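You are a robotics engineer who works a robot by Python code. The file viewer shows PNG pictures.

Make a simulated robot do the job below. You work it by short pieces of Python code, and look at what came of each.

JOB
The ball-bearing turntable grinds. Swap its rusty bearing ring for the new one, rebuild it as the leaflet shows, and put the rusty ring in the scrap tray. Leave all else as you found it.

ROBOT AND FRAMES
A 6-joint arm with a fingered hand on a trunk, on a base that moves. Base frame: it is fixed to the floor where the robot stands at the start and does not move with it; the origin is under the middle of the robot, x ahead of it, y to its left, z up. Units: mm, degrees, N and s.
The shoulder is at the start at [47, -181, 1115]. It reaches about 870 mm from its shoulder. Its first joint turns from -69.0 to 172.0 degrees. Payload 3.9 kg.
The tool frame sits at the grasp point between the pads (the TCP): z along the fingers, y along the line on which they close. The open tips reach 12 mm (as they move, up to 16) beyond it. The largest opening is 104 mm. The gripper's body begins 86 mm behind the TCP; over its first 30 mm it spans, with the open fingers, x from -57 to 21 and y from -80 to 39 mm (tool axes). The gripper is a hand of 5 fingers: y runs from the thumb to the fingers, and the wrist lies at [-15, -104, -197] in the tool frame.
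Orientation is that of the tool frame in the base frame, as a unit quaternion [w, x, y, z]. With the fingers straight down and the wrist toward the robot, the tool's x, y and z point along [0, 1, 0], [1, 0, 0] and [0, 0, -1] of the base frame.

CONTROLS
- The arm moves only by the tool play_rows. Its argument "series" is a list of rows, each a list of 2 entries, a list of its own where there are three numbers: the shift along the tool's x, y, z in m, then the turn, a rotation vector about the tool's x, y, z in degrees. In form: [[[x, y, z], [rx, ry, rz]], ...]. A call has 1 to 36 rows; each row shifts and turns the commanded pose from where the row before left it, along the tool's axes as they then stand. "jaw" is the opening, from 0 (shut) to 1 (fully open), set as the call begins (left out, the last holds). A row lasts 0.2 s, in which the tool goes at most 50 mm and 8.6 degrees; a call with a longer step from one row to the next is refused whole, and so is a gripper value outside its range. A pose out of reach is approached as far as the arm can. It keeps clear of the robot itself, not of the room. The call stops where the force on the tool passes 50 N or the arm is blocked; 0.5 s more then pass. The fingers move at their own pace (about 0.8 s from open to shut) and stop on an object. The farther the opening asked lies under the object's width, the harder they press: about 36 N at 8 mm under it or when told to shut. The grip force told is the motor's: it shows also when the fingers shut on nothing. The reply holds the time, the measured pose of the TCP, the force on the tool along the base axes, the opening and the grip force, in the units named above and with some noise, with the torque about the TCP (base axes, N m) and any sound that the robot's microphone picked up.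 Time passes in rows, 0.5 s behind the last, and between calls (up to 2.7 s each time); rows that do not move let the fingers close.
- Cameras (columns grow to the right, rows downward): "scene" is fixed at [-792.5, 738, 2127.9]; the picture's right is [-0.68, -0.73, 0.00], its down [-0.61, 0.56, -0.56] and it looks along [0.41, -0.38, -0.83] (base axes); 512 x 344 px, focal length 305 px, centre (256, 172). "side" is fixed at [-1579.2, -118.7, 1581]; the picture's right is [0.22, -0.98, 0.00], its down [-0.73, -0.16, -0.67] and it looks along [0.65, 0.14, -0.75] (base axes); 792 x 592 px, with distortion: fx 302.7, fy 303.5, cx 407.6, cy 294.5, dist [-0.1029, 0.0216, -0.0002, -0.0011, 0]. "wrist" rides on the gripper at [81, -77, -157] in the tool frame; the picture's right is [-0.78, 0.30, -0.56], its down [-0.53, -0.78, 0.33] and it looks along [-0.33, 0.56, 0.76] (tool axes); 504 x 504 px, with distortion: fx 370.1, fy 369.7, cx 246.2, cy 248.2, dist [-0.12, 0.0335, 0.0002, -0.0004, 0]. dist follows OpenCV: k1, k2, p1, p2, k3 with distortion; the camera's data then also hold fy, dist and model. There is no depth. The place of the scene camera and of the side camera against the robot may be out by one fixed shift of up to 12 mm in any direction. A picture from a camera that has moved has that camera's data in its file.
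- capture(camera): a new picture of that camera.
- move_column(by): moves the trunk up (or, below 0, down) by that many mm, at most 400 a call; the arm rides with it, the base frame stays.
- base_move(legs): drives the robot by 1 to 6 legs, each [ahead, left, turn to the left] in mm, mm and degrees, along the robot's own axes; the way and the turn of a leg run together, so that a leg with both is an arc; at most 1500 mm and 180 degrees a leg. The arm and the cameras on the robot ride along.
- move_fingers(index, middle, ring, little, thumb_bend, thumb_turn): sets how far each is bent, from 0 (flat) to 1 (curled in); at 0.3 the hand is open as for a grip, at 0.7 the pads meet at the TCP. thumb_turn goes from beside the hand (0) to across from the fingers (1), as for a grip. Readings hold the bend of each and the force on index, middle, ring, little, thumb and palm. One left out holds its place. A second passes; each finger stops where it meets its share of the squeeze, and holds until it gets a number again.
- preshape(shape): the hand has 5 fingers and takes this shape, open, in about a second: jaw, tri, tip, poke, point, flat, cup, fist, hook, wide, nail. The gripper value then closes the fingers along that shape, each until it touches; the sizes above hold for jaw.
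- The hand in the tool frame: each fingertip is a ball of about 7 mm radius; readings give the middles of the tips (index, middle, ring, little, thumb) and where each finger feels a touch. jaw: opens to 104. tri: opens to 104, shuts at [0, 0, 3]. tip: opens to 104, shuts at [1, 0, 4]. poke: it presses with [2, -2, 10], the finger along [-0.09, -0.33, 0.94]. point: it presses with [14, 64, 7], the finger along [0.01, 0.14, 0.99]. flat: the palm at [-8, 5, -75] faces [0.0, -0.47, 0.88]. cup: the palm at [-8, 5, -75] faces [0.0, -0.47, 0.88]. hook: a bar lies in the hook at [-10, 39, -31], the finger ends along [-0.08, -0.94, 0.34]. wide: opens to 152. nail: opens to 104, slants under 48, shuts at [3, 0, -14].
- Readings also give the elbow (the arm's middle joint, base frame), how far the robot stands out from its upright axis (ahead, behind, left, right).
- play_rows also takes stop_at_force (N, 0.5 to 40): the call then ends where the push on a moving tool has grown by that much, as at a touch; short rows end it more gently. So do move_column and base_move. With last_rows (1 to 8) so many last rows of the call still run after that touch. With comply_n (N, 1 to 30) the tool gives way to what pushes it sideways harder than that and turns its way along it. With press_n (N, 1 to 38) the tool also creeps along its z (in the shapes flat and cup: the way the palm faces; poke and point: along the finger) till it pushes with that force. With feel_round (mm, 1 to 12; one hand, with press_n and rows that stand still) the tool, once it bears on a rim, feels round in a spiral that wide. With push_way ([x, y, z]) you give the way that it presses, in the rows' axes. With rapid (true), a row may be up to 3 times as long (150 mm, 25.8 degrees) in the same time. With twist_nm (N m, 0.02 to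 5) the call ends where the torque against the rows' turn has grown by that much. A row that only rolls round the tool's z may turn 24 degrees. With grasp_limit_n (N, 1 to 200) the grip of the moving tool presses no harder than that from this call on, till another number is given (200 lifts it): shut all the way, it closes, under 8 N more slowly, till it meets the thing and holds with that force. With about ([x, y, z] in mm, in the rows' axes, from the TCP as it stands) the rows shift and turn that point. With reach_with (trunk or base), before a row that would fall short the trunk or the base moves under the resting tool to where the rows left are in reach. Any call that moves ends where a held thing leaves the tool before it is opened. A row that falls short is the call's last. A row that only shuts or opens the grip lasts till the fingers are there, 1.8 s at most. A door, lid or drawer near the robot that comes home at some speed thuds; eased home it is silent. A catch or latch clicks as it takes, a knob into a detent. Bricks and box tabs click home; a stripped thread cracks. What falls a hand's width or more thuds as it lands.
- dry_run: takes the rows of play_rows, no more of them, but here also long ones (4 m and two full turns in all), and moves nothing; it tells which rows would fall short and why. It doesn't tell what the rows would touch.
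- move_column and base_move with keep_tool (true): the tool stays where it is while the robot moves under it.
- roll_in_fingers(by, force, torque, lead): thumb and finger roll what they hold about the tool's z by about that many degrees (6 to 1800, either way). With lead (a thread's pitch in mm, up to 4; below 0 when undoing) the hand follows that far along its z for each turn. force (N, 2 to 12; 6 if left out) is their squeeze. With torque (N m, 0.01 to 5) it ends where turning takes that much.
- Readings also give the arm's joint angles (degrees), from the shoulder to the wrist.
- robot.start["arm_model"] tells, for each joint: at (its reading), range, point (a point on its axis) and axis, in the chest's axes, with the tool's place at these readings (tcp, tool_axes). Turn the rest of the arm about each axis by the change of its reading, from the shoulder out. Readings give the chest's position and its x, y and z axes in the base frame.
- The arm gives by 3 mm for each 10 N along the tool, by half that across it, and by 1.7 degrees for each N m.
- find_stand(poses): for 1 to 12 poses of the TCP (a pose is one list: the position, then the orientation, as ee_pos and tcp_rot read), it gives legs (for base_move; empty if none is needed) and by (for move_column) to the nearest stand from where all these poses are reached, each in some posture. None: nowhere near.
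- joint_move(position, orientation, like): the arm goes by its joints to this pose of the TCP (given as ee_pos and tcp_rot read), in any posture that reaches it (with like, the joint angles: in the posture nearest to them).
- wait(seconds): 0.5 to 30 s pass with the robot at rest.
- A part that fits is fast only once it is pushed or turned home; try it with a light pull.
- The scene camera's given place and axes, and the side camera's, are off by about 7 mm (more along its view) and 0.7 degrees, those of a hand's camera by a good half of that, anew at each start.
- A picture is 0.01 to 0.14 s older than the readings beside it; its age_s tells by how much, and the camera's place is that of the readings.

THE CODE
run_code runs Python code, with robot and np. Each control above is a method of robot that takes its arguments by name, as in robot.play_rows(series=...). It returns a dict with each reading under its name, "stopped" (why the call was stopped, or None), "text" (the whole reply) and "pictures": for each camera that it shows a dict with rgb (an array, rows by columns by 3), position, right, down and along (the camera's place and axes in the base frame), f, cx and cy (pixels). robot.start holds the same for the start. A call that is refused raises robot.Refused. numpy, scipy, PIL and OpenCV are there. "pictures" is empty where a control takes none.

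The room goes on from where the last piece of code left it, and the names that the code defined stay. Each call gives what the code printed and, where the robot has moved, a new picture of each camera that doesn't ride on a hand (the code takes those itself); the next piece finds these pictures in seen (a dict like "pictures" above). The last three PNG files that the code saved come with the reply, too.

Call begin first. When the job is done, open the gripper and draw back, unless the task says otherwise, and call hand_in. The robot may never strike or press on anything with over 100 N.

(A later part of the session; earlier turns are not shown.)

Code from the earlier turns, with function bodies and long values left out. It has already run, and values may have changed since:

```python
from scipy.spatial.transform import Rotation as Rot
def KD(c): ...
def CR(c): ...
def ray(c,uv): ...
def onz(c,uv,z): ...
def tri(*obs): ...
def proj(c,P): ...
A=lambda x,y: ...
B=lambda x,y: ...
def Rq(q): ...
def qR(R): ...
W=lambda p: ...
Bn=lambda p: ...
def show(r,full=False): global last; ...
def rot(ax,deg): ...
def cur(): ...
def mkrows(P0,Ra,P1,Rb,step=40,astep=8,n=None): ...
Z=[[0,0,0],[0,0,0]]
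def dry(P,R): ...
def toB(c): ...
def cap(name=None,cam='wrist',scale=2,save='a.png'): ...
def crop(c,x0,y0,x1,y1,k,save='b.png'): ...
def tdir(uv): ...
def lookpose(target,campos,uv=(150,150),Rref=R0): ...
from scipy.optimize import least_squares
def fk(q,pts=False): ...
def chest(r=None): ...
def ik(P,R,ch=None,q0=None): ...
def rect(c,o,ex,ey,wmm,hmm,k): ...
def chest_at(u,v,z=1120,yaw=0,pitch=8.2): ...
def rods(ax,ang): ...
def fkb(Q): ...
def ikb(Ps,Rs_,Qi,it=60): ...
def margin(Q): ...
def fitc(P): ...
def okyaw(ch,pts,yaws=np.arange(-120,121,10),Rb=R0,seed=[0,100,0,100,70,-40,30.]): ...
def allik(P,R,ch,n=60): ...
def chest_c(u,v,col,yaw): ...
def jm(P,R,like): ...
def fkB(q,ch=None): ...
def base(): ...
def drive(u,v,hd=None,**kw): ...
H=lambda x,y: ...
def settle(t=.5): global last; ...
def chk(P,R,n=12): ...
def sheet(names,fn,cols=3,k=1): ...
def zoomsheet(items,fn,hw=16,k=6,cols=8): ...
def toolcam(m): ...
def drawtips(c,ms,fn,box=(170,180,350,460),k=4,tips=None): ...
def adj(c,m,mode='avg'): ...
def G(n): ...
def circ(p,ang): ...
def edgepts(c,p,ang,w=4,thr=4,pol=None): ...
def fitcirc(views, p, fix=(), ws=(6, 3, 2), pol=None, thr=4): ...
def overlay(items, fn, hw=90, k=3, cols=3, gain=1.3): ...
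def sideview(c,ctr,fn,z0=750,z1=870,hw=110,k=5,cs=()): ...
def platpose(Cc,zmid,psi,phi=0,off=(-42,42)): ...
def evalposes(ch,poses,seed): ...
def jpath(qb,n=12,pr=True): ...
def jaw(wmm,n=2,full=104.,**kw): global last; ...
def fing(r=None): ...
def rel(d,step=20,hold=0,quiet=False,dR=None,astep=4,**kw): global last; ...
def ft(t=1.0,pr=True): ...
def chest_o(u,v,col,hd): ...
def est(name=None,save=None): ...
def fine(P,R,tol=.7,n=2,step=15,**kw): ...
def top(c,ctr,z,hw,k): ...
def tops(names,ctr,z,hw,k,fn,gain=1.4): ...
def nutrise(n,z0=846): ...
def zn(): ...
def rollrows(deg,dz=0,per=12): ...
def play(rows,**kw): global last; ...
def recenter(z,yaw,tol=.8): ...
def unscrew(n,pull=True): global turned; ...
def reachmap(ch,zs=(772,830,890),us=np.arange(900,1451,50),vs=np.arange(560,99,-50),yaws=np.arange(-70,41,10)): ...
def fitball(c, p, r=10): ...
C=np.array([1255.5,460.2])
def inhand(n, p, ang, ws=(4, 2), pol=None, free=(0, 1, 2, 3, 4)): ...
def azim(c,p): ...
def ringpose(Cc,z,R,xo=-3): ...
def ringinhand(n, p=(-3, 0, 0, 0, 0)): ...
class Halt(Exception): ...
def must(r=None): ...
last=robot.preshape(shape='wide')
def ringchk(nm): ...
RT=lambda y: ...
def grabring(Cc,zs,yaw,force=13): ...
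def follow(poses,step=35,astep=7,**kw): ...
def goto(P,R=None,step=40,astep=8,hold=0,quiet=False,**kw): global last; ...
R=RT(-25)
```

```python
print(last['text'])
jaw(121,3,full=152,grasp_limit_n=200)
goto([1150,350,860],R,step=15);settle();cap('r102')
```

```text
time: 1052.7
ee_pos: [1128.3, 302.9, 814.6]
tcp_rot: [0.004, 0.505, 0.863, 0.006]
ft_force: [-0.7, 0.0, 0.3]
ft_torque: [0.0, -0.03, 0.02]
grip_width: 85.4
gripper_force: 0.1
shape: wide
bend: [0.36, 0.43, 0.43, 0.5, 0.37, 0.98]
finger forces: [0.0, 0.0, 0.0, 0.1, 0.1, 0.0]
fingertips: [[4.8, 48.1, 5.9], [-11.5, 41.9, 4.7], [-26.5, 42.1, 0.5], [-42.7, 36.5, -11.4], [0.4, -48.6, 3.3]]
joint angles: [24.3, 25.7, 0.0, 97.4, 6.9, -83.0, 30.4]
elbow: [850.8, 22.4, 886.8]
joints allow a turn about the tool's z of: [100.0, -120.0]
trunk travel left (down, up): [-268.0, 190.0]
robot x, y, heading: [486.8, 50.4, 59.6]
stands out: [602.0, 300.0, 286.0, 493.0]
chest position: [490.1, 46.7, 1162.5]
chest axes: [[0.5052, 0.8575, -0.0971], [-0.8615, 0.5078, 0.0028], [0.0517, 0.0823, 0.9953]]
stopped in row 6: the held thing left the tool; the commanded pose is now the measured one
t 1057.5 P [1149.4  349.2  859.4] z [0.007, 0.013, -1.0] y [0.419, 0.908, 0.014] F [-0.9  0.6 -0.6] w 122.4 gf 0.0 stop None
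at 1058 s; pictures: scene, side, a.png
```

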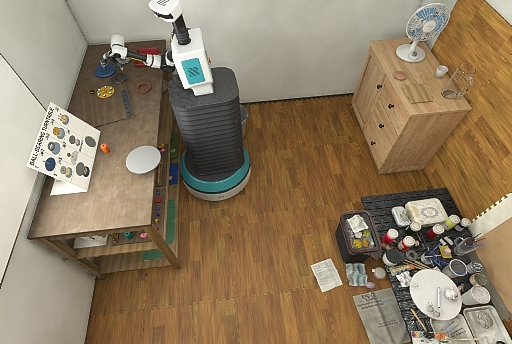

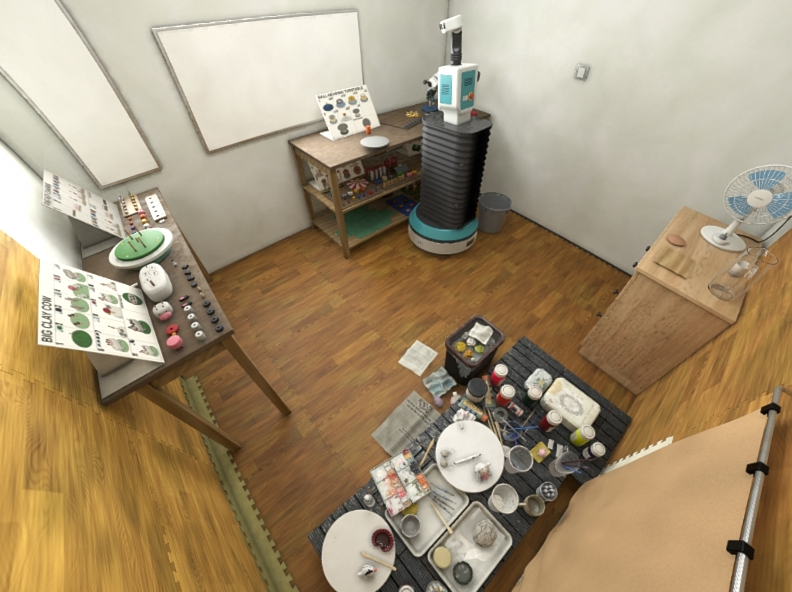

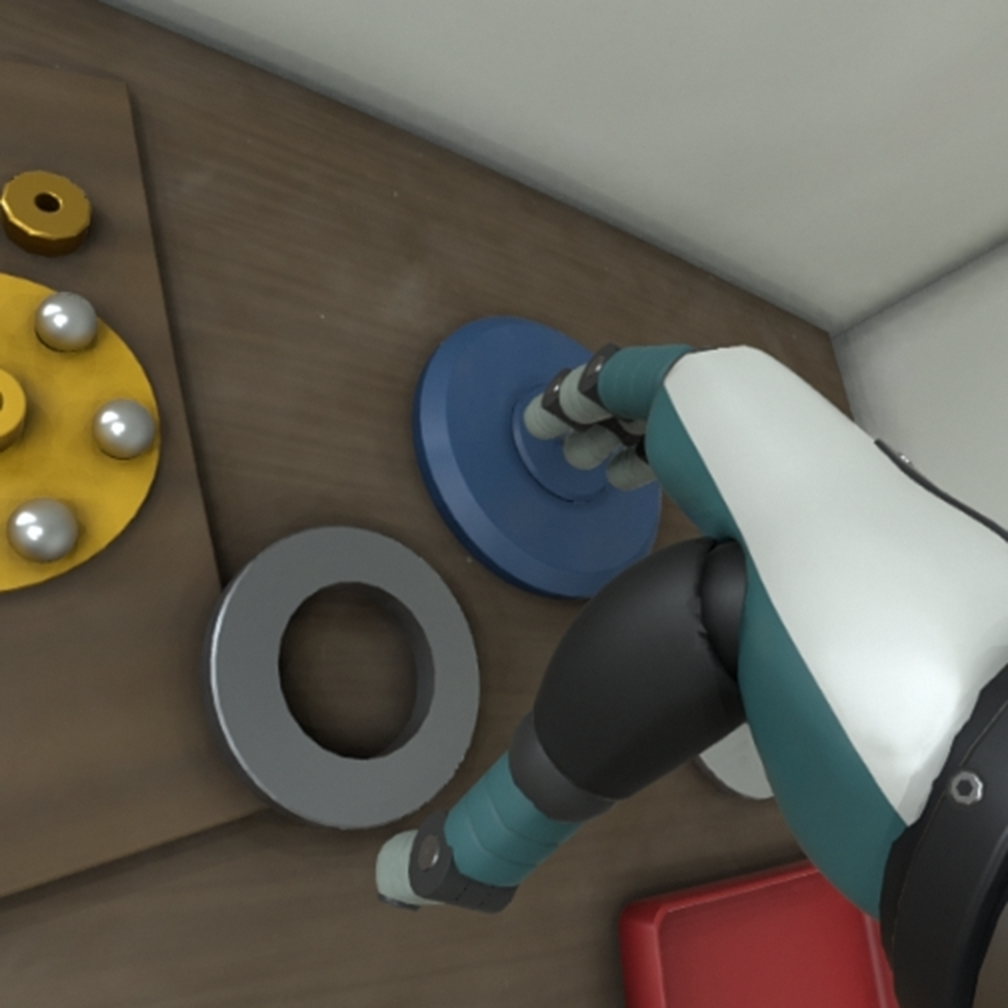

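```python
goto([1175,330,830],RT(-25),step=15,quiet=True);settle();cap('r103',save='b.png')
goto([1180,350,830],RT(10),step=15,astep=6,quiet=True);must();settle();cap('r104',save='c.png');show(last)
print(last['joint angles'])
```

```text
t 1062.1 P [1179.7  350.6  830.5] z [-0.008, 0.014, -1.0] y [-0.176, 0.984, 0.015] F [ 0.6  0.5 -0.3] w 122.4 gf 0.1 stop None
[23.3, 43.2, 0.0, 94.9, 45.2, -73.5, -1.1]
at 1062 s; pictures: scene, side, b.png, c.png
```

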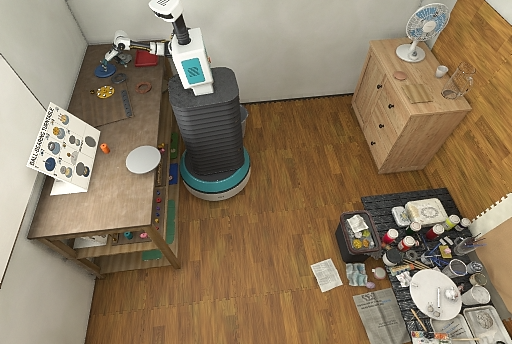

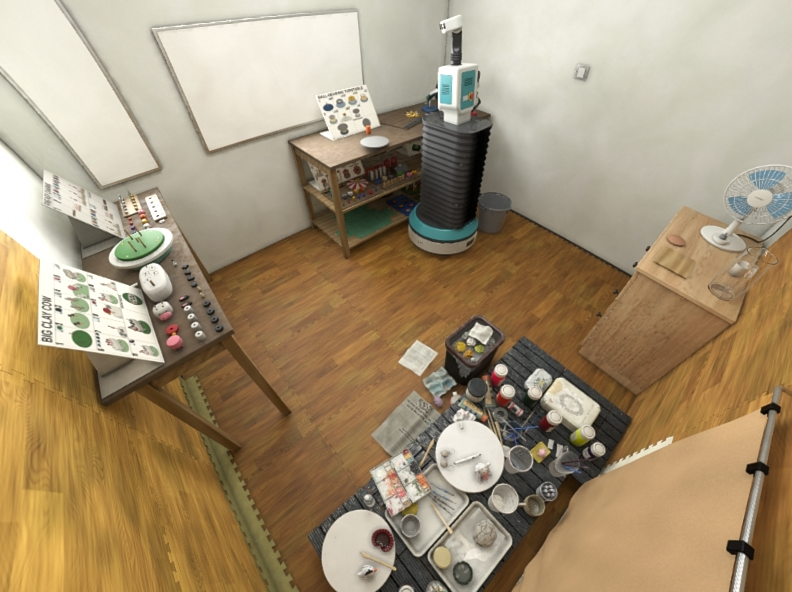

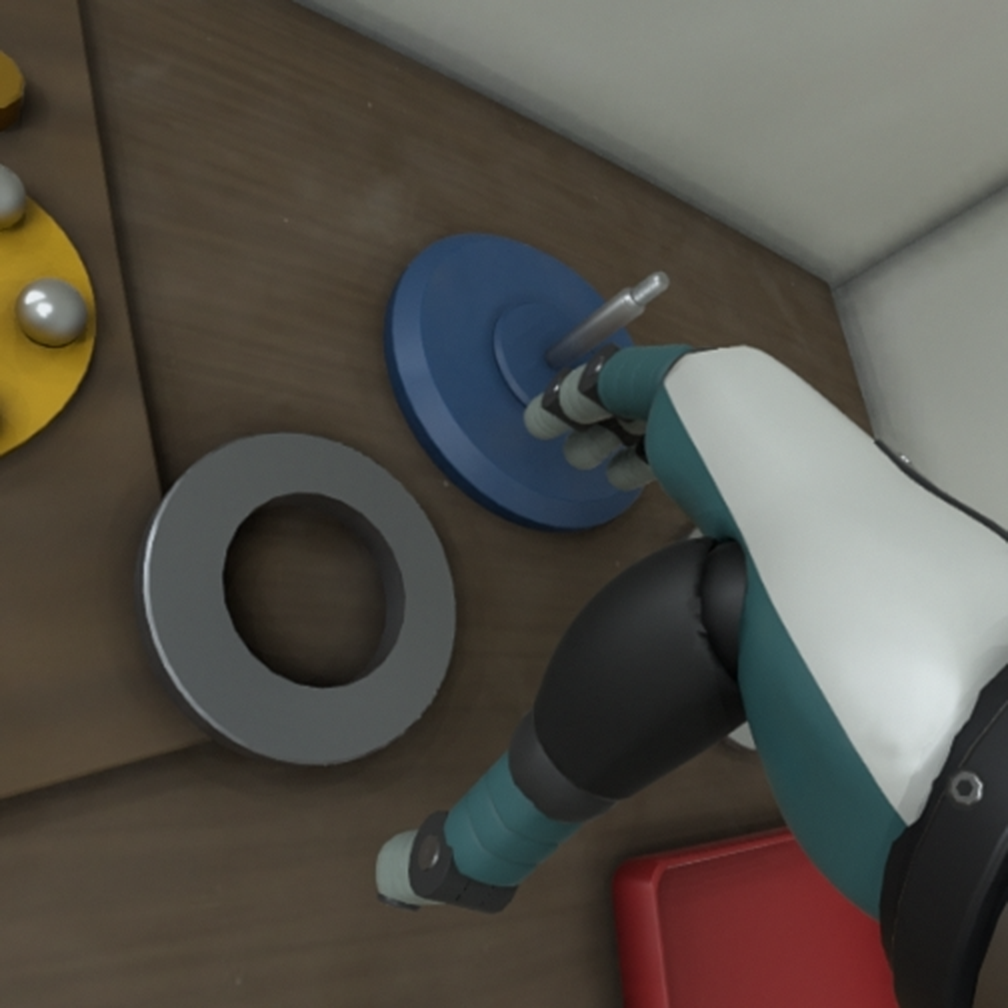

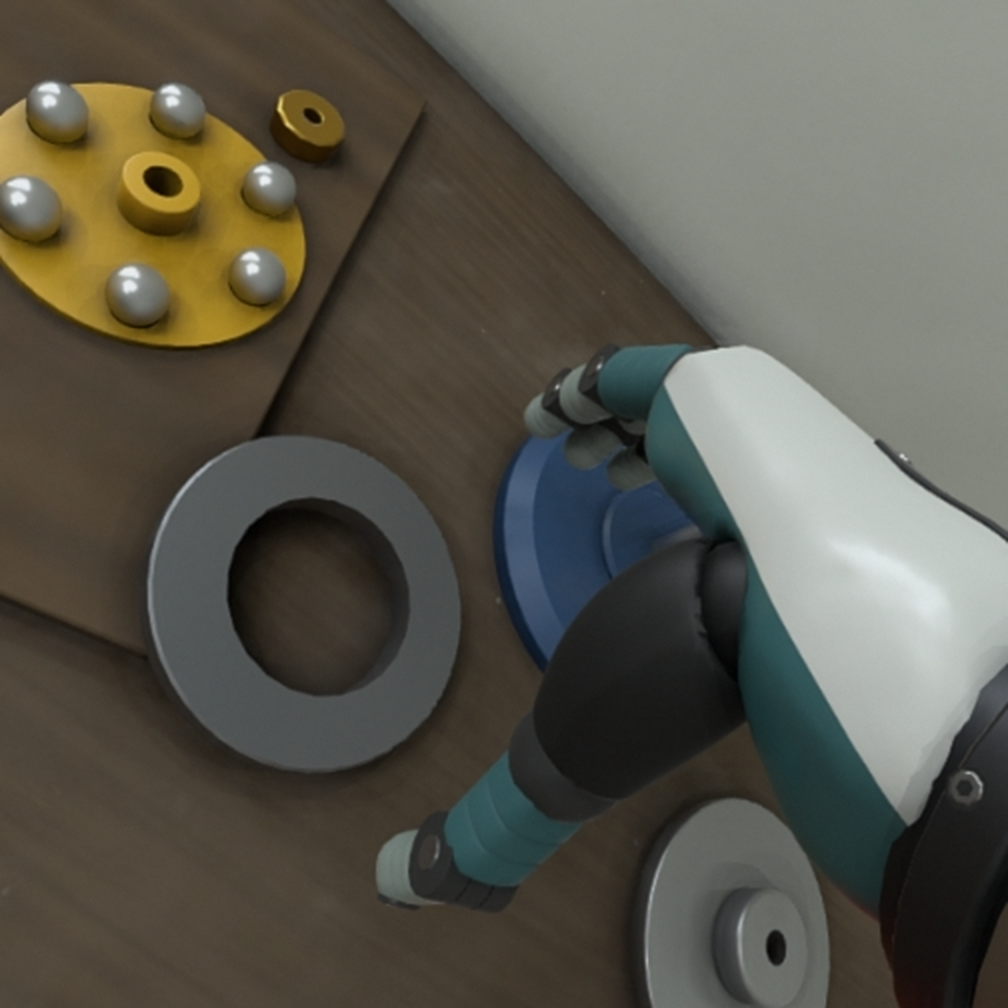

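```python
p0=tri((G('r102'),(355/2,668/2)),(G('r103'),(315/2,590/2)),(G('r104'),(319/2,596/2)));print(p0)
def tiltcam(c,x):
    Rm=Rot.from_rotvec(np.radians([x[3],x[4],0])).as_matrix();cc=dict(c);cc['position']=Rm.T@(np.array(c['position'])-x[:3])
    for k in('right','down','along'): cc[k]=Rm.T@np.array(c[k])
    return cc
def ringfit(names,x,ws=(6,4,2),ri=31.3,ro=53.2):
    x=np.array(x,float);cs=[G(n) for n in names]
    for w in ws:
        E=[]
        for c in cs:
            cc=tiltcam(c,x);az=np.degrees(np.arctan2(cc['position'][1],cc['position'][0]))
            E.append((c,ri,edgepts(cc,np.array([0,0,0,ri]),np.radians(az+np.arange(-180,180,3.)),w,6,(1,1,1))))
            E.append((c,ro,edgepts(cc,np.array([0,0,0,ro]),np.radians(az+np.arange(70,290,3.)),w,6,(-1,-1,-1))))
        E=[e for e in E if len(e[2])]
        f=lambda q:np.concatenate([((proj(tiltcam(c,q),circ([0,0,0,r],e[:,0]))-e[:,1:3])*e[:,3:5]).sum(1) for c,r,e in E])
        o=least_squares(f,x,loss='cauchy',f_scale=.4);x=o.x
    return x,round(float(np.median(np.abs(o.fun))),2),len(o.fun)
x0=[*p0[0],1.5,6]
np.set_printoptions(precision=2)
for ns in (['r102','r103','r104'],['r102'],['r103'],['r104']):
    print(ns,ringfit(ns,x0))
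xr=ringfit(['r102','r103','r104'],x0)[0]
overlay([(tiltcam(G(n),xr),[[0,0,0,31.3],[0,0,0,53.2],[0,0,-11,31.3],[0,0,-11,53.5]],[0,0,0]) for n in ['r102','r103','r104']],'a.png',hw=100,k=3,cols=3,gain=1.8)
np.set_printoptions(precision=1)
```

```text
(array([1148.8,  348.2,  773.3]), [0.4, 0.5, 0.2])
['r102', 'r103', 'r104'] (array([1148.95,  348.38,  777.12,   -2.35,    6.12]), 0.3, 576)
['r102'] (array([1149.07,  348.33,  776.74,   -1.88,    5.88]), 0.23, 194)
['r103'] (array([1149.65,  348.72,  775.96,   -1.88,    5.98]), 0.28, 194)
['r104'] (array([1148.85,  348.76,  776.08,   -2.22,    6.09]), 0.25, 194)
at 1062 s; pictures: a.png
```

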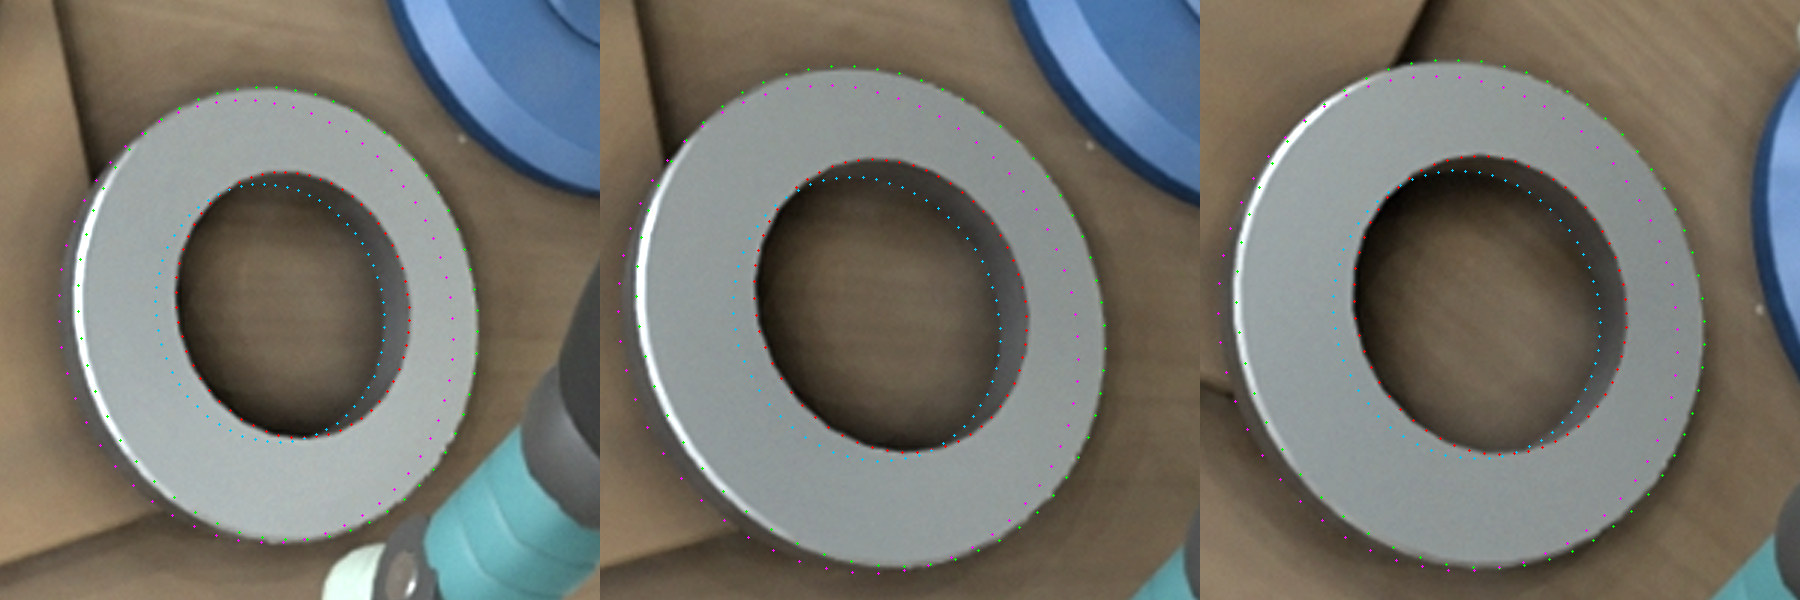

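```python
Tt=Rot.from_rotvec(np.radians([-2.0,6.1,0])).as_matrix();Rg=Tt@RT(16)
top=np.array([1149.0,348.4,776.8]);Pg=top-Rg@np.array([-2,-1,-4.5]);print(Pg)
print(chk(Pg,Rg))
ch=chest();q=np.array(last['joint angles'])
for y in(0,-10,-25):
    print(y,evalposes(ch,[([1150,350,875],RT(y)),([*C,875],RT(y)),([*C,785],RT(y))],q)[1:])
fine(Pg-Rg[:,2]*28,Rg,n=2);must();c=cap('r105')
print(ringfit(['r105'],xr))
p,Rm,c=est();print(Rm.T@(top-p))
```

```text
[1146.3  348.7  772.6]
(array([ 23.1,  38.1,   0. ,  87.3,  51. , -69.7, -10.8]), array([ 0. , 42.3, 74.7]), array([1152.1,  -50.3,  921.3]))
0 (np.float64(5.18507064421094e-13), np.float64(27.636270424963016), np.float64(20.93008123073527), np.float64(928.6559181523212))
-10 (np.float64(3.4721971578269513e-13), np.float64(28.409992972372166), np.float64(38.30704207227187), np.float64(917.2268776408048))
-25 (np.float64(2.9306766974539953e-13), np.float64(23.296372820223894), np.float64(48.6257386495045), np.float64(904.50353111519))
fine: err [ 0.9  1.3 -0.8] [ 0.2 -0.1 -0.1]
(array([1149.7,  349.4,  776.5,   -2.5,    5.2]), 0.21, 161)
[-0.7 -2.  22.9]
at 1065 s; pictures: scene, side, a.png
```

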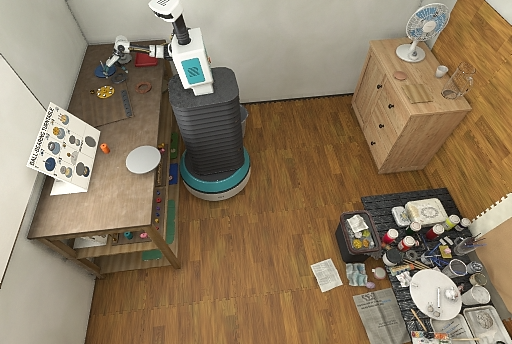

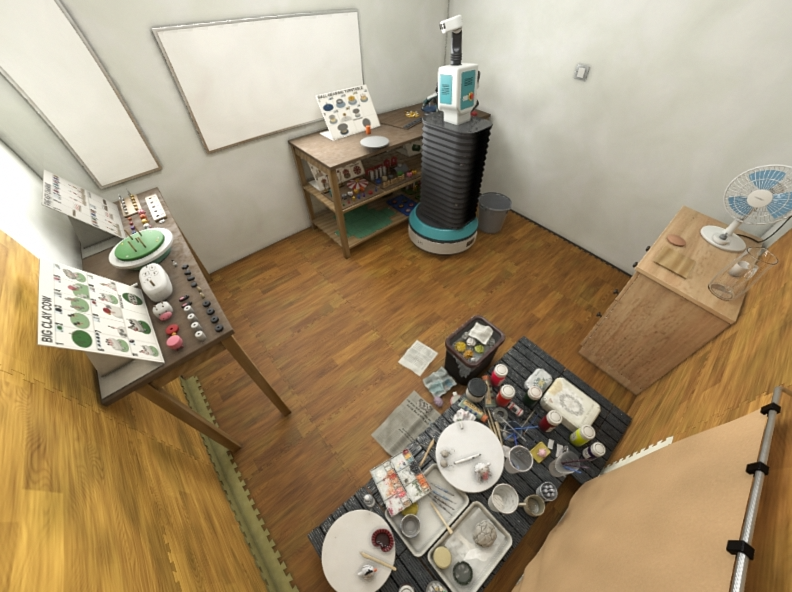

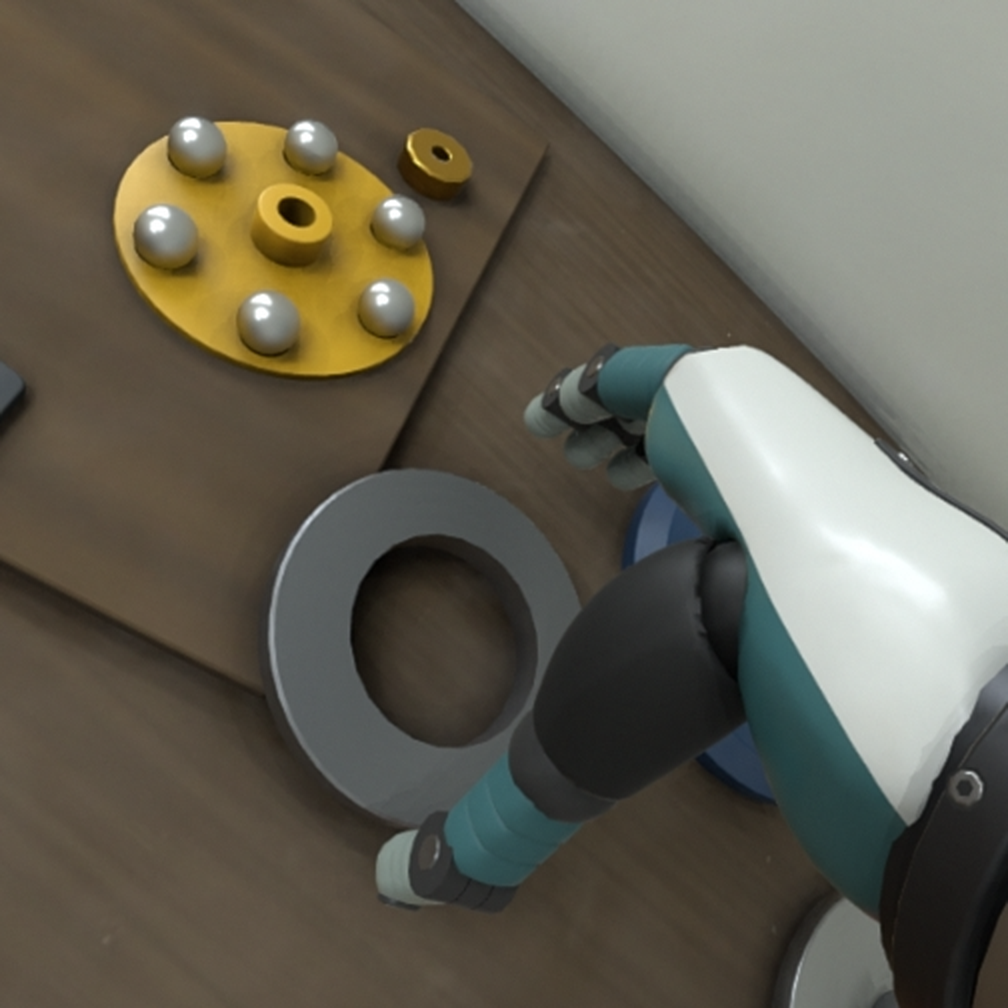

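```python
Pg2=Pg+np.array([0.3,0.3,-.6])
fine(Pg2,Rg,step=4,stop_at_force=3,n=2);must();fing()
jaw(0,6,full=152,grasp_limit_n=13);print(last['time'],last['ft_force']);fing()
rel([0,0,12],step=4,dR=RT(16)@Rg.T,quiet=True);show(last);fing()
for i in range(2):
    x=ringchk('r106');print(last['time'],last['mean force'])
cap('r106')
```

```text
fine: err [ 0.1 -0.6  0.2] [-0.2  0.2  0. ]
w 122.4 gf 0.0 ff [0.1, 0.1, 0.0, 0.1, 0.0, 0.1] tips [[5.3, 66.7, -1.6], [-10.6, 67.8, -1.2], [-26.6, 67.7, -3.4], [-42.6, 64.1, -23.7], [0.1, -67.4, -3.0]] {}
1071.5 [-0.3, -2.5, 2.0]
w 99.1 gf 13.0 ff [6.9, 4.0, 0.3, 0.1, 12.6, 0.1] tips [[5.5, 59.5, 1.9], [-10.4, 57.7, 4.1], [-26.7, 54.3, 0.0], [-43.1, 50.8, -15.7], [0.0, -59.9, 1.0]] {'touch': [[5.8, 53.1, -2.9], [-9.8, 53.0, 4.8], None, None, [1.7, -52.7, -4.2]]}
t 1072.6 P [1146.4  350.   786.3] z [-0.008, 0.012, -1.0] y [-0.275, 0.961, 0.013] F [-0.4 -0.6 -2.8] w 99.2 gf 12.6 stop None
w 99.2 gf 12.6 ff [7.1, 4.4, 0.3, 0.0, 11.6, 0.0] tips [[5.5, 59.5, 1.9], [-10.4, 57.7, 4.1], [-26.7, 54.3, 0.0], [-42.8, 51.7, -16.1], [0.0, -58.6, 2.3]] {'touch': [[6.2, 52.9, -2.7], [-9.4, 53.8, 4.0], [-25.4, 47.9, 0.0], None, [0.5, -53.0, -3.6]]}
[-1.8, 2.0, -2.7, 0.8, -1.0] [251.48, 304.39] [7.0, 4.4, 0.3, 0.0, 11.4, 0.0] [[6.2, 53.3, -3.0], [-8.6, 53.4, 4.0], [-25.4, 48.0, -0.3], None, [0.8, -53.0, -2.9]]
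1073.1 [-0.11, -0.02, -2.02]
[-1.8, 1.9, -2.8, 0.9, -1.1] [251.52, 304.43] [7.1, 4.5, 0.3, 0.1, 11.5, 0.1] [[6.1, 53.5, -2.6], [-8.9, 54.5, 4.0], [-24.3, 47.6, -0.1], None, [0.6, -53.0, -2.8]]
1073.6 [-0.1, 0.1, -1.92]
at 1074 s; pictures: scene, side, a.png
```

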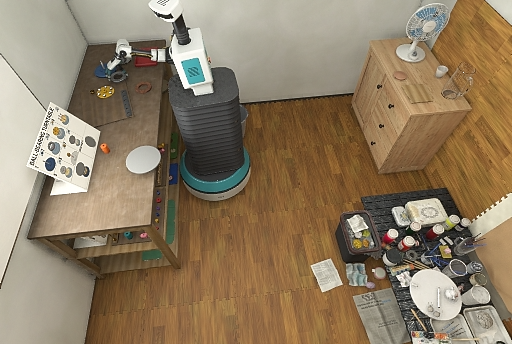

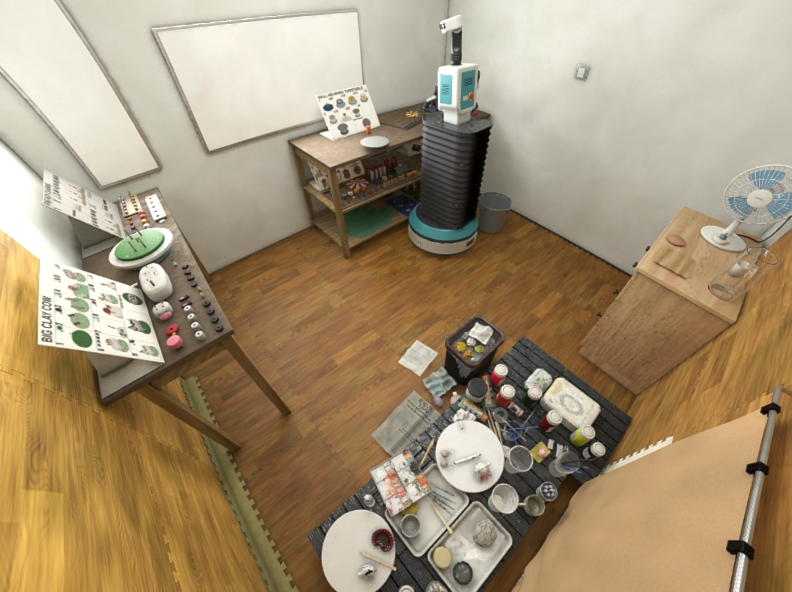

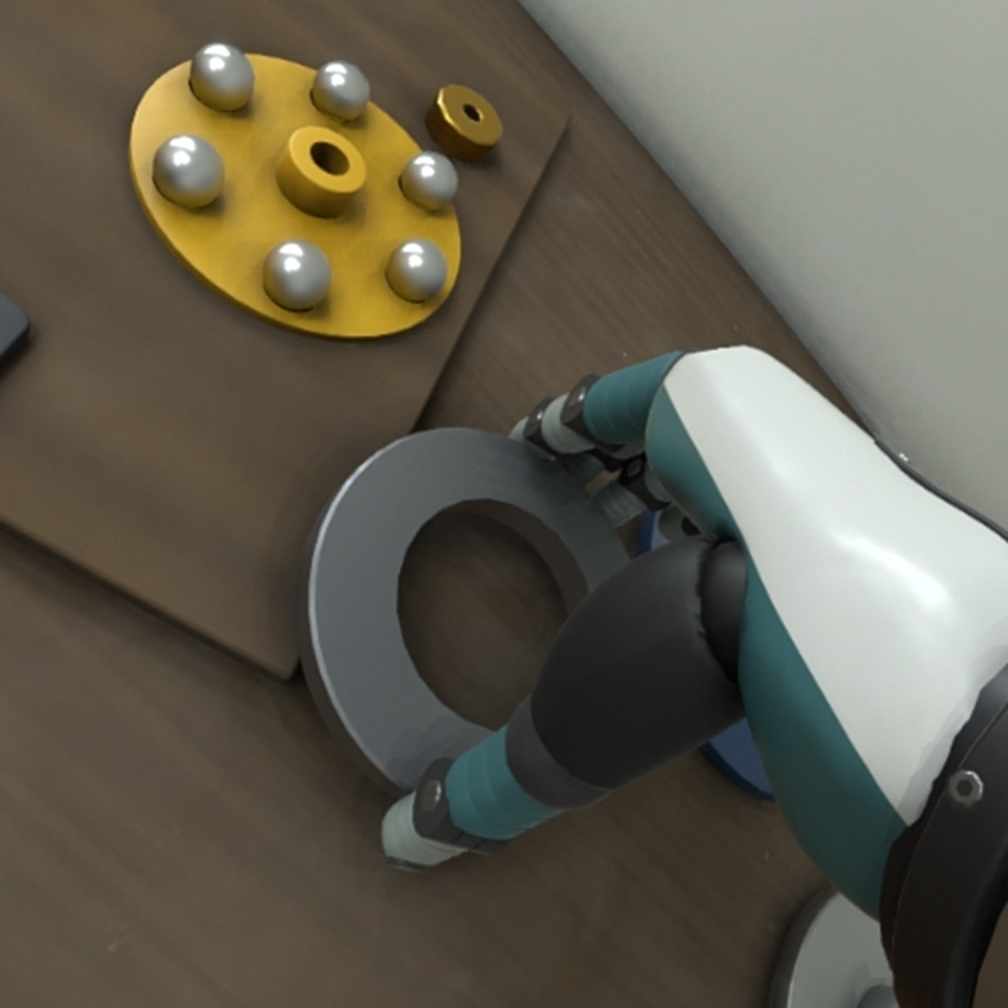

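```python
Rr=RT(-15);oc=np.array([-1.5,.5,-4])
def over(z): return np.array([*C,z])-np.r_[(Rr@oc)[:2],0]
goto([1160,362,875],Rr,step=18,astep=7,quiet=True);must();print(last['touch'])
goto(over(875),Rr,step=22,quiet=True);must();print(last['touch'],cur()[0])
goto(over(802),Rr,step=12,quiet=True);must();print(last['touch'],cur()[0])
x=ringchk('r107');c=cap('r107');p,Rm,_=est();print(last['time'],p-over(802))
```

```text
[[5.9, 53.0, -3.2], [-9.7, 54.2, 4.4], [-24.6, 48.4, 2.0], None, [0.9, -52.7, -3.3]]
[[6.1, 53.5, -3.0], [-10.4, 54.2, 3.8], [-24.5, 48.5, 1.3], None, [0.3, -53.4, -1.9]] [1253.2  460.2  875.1]
[[6.5, 53.3, -2.3], [-9.7, 52.4, 3.3], [-23.6, 47.8, 0.8], None, [0.0, -52.4, -2.9]] [1255.   460.2  802.1]
[-2.4, 2.8, 0.1, -0.2, -1.4] [249.79, 304.63] [6.6, 4.4, 0.3, 0.0, 10.7, 0.0] [[6.1, 52.2, -2.0], [-9.8, 53.1, 3.7], None, None, [1.1, -53.1, -1.9]]
1080.4 [ 0.7  0.1 -0.1]
at 1080 s; pictures: scene, side, a.png
```

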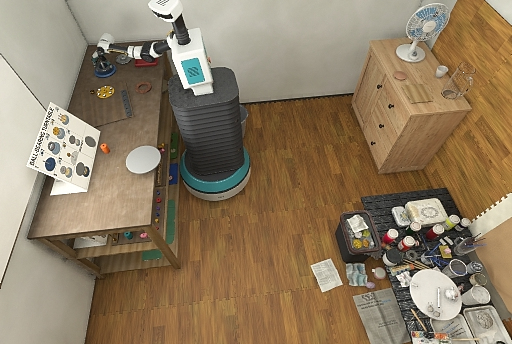

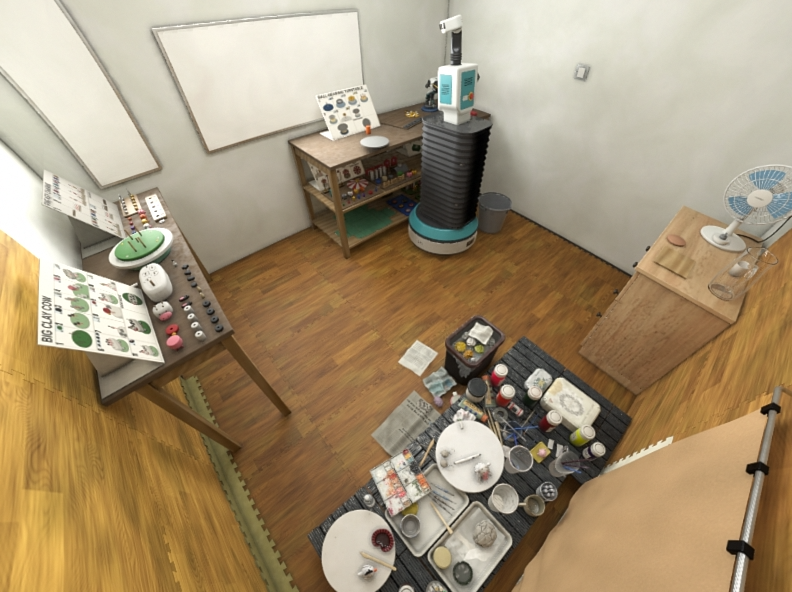

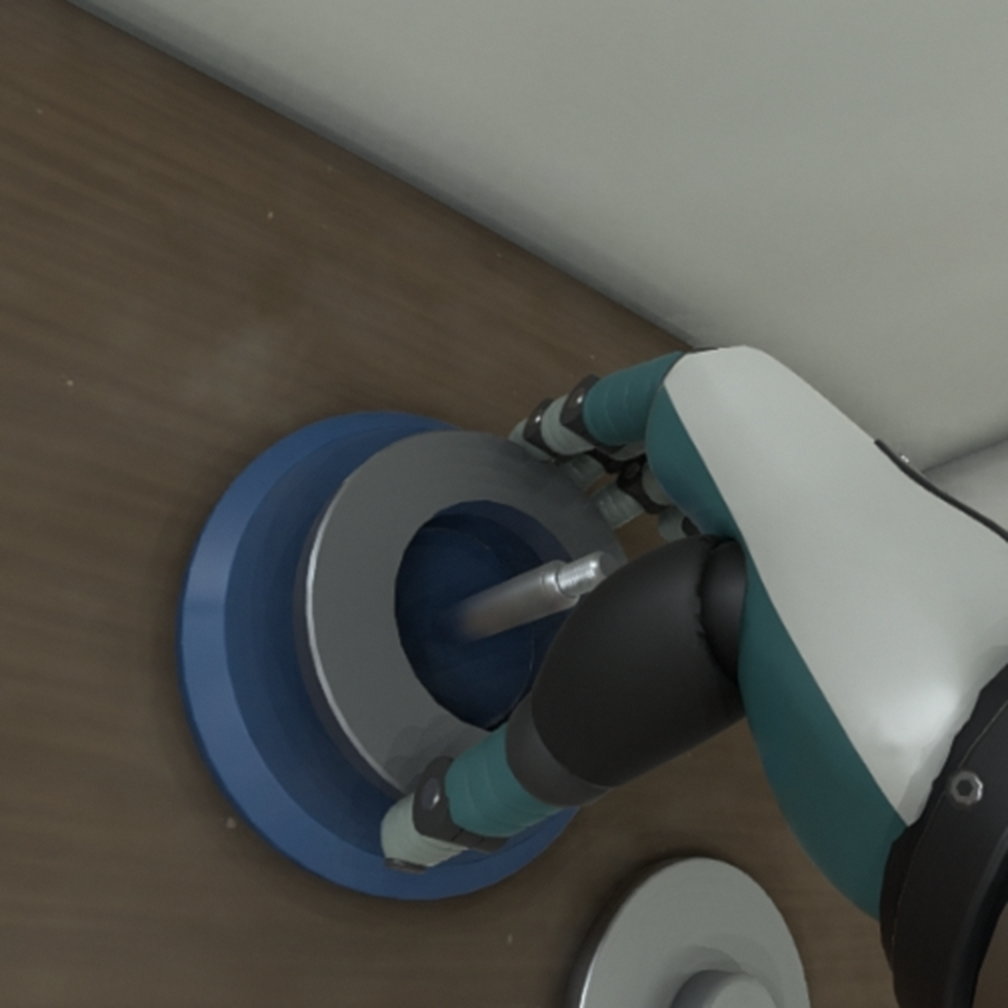

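```python
rel([-.6,0,-17.5],step=2,stop_at_force=3.5);fing();ft(.5);cap('r108');print(est()[0],over(786))
```

```text
t 1082.5 P [1254.3  460.9  786.7] z [0.008, 0.014, -1.0] y [0.259, 0.966, 0.015] F [0.6 0.4 0.7] w 104.7 gf 12.9 stop None
w 104.7 gf 12.9 ff [6.6, 5.1, 0.3, 0.0, 10.9, 0.0] tips [[6.3, 59.3, 3.4], [-10.7, 58.6, 4.3], [-27.3, 55.1, 0.6], [-42.8, 51.7, -16.1], [-1.1, -59.9, 1.4]] {'touch': [[6.3, 53.3, -2.3], [-8.5, 53.4, 4.5], None, None, [0.7, -52.9, -2.1]]}
P [1254.3  460.9  786.7] Fmean [-0.24, 0.04, 0.88] T [0.001, 0.05, -0.01] w 104.0 gf 13.1 ff [6.7, 4.9, 0.5, 0.0, 11.3, 0.0] 
[1254.1  461.   786.5] [1253.9  460.2  786. ]
at 1083 s; pictures: scene, side, a.png
```

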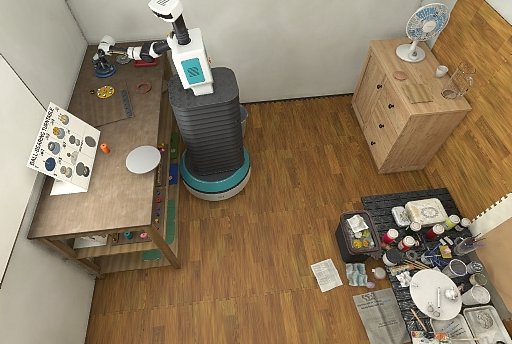

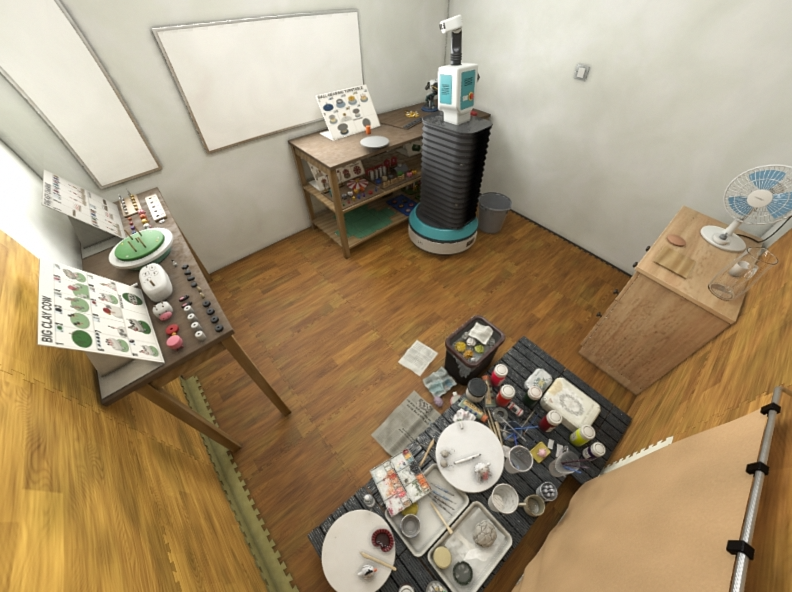

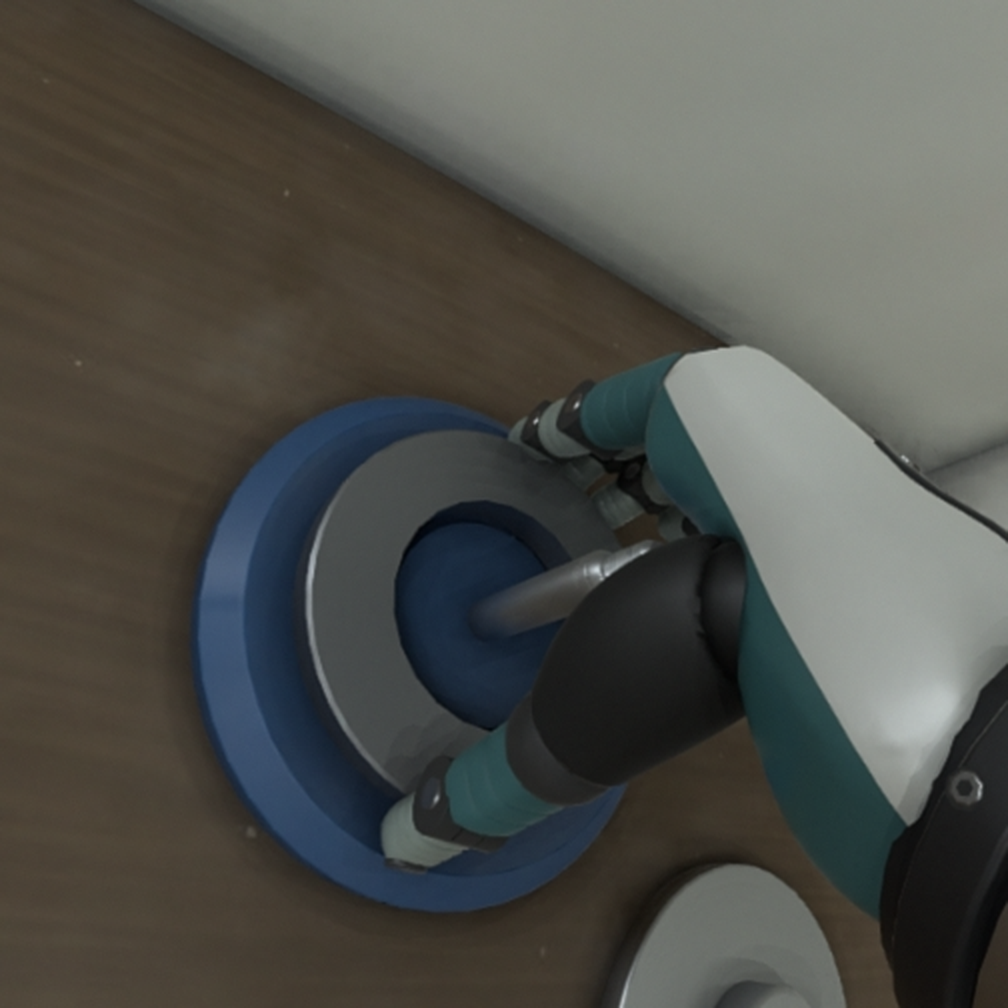

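```python
rel([-.6,-.4,-1.2],step=.6,stop_at_force=4);ft(.5);fing()
jaw(121,5,full=152);ft(.5);cap('r109',save=None)
goto(over(800),Rr,step=4,quiet=True);must()
goto(over(872),Rr,step=12,quiet=True);must();settle();cap('r110',save='a.png')
goto([1290,440,872],RT(-25),step=12,quiet=True);must();settle();cap('r111',save='b.png')
np.set_printoptions(precision=2)
for ns in (['r110','r111'],['r110'],['r111']): print(ns,ringfit(ns,[*C,787,0,0]))
np.set_printoptions(precision=1)
```

```text
t 1084.0 P [1254.6  460.9  786.3] z [0.009, 0.02, -1.0] y [0.259, 0.966, 0.021] F [0.2 0.2 4.4] w 103.7 gf 13.0 stop None
P [1254.6  460.9  786.3] Fmean [0.08, -0.54, 3.94] T [0.131, -0.078, 0.04] w 103.8 gf 12.9 ff [7.5, 8.0, 0.6, 0.1, 11.8, 0.1] 
w 103.8 gf 12.9 ff [7.5, 8.0, 0.6, 0.1, 11.8, 0.1] tips [[6.2, 59.5, 2.5], [-10.7, 58.6, 4.3], [-27.1, 53.0, 1.1], [-42.8, 51.7, -16.1], [0.3, -60.0, 1.1]] {'touch': [[7.1, 52.8, -0.9], [-9.0, 57.2, 7.8], [-24.6, 48.1, 1.0], None, [0.0, -52.7, -3.2]]}
P [1254.6  461.2  786.3] Fmean [0.15, -0.22, -0.18] T [-0.006, 0.008, -0.03] w 117.5 gf 0.0 ff [0.0, 0.0, 0.0, 0.0, 0.1, 0.1] 
['r110', 'r111'] (array([1255.78,  460.74,  787.1 ,   -0.55,    0.38]), 0.22, 375)
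['r110'] (array([1255.93,  460.86,  786.86,   -0.51,    0.28]), 0.18, 187)
['r111'] (array([1255.73,  460.67,  787.02,   -0.52,    0.3 ]), 0.19, 188)
at 1093 s; pictures: scene, side, a.png, b.png
```

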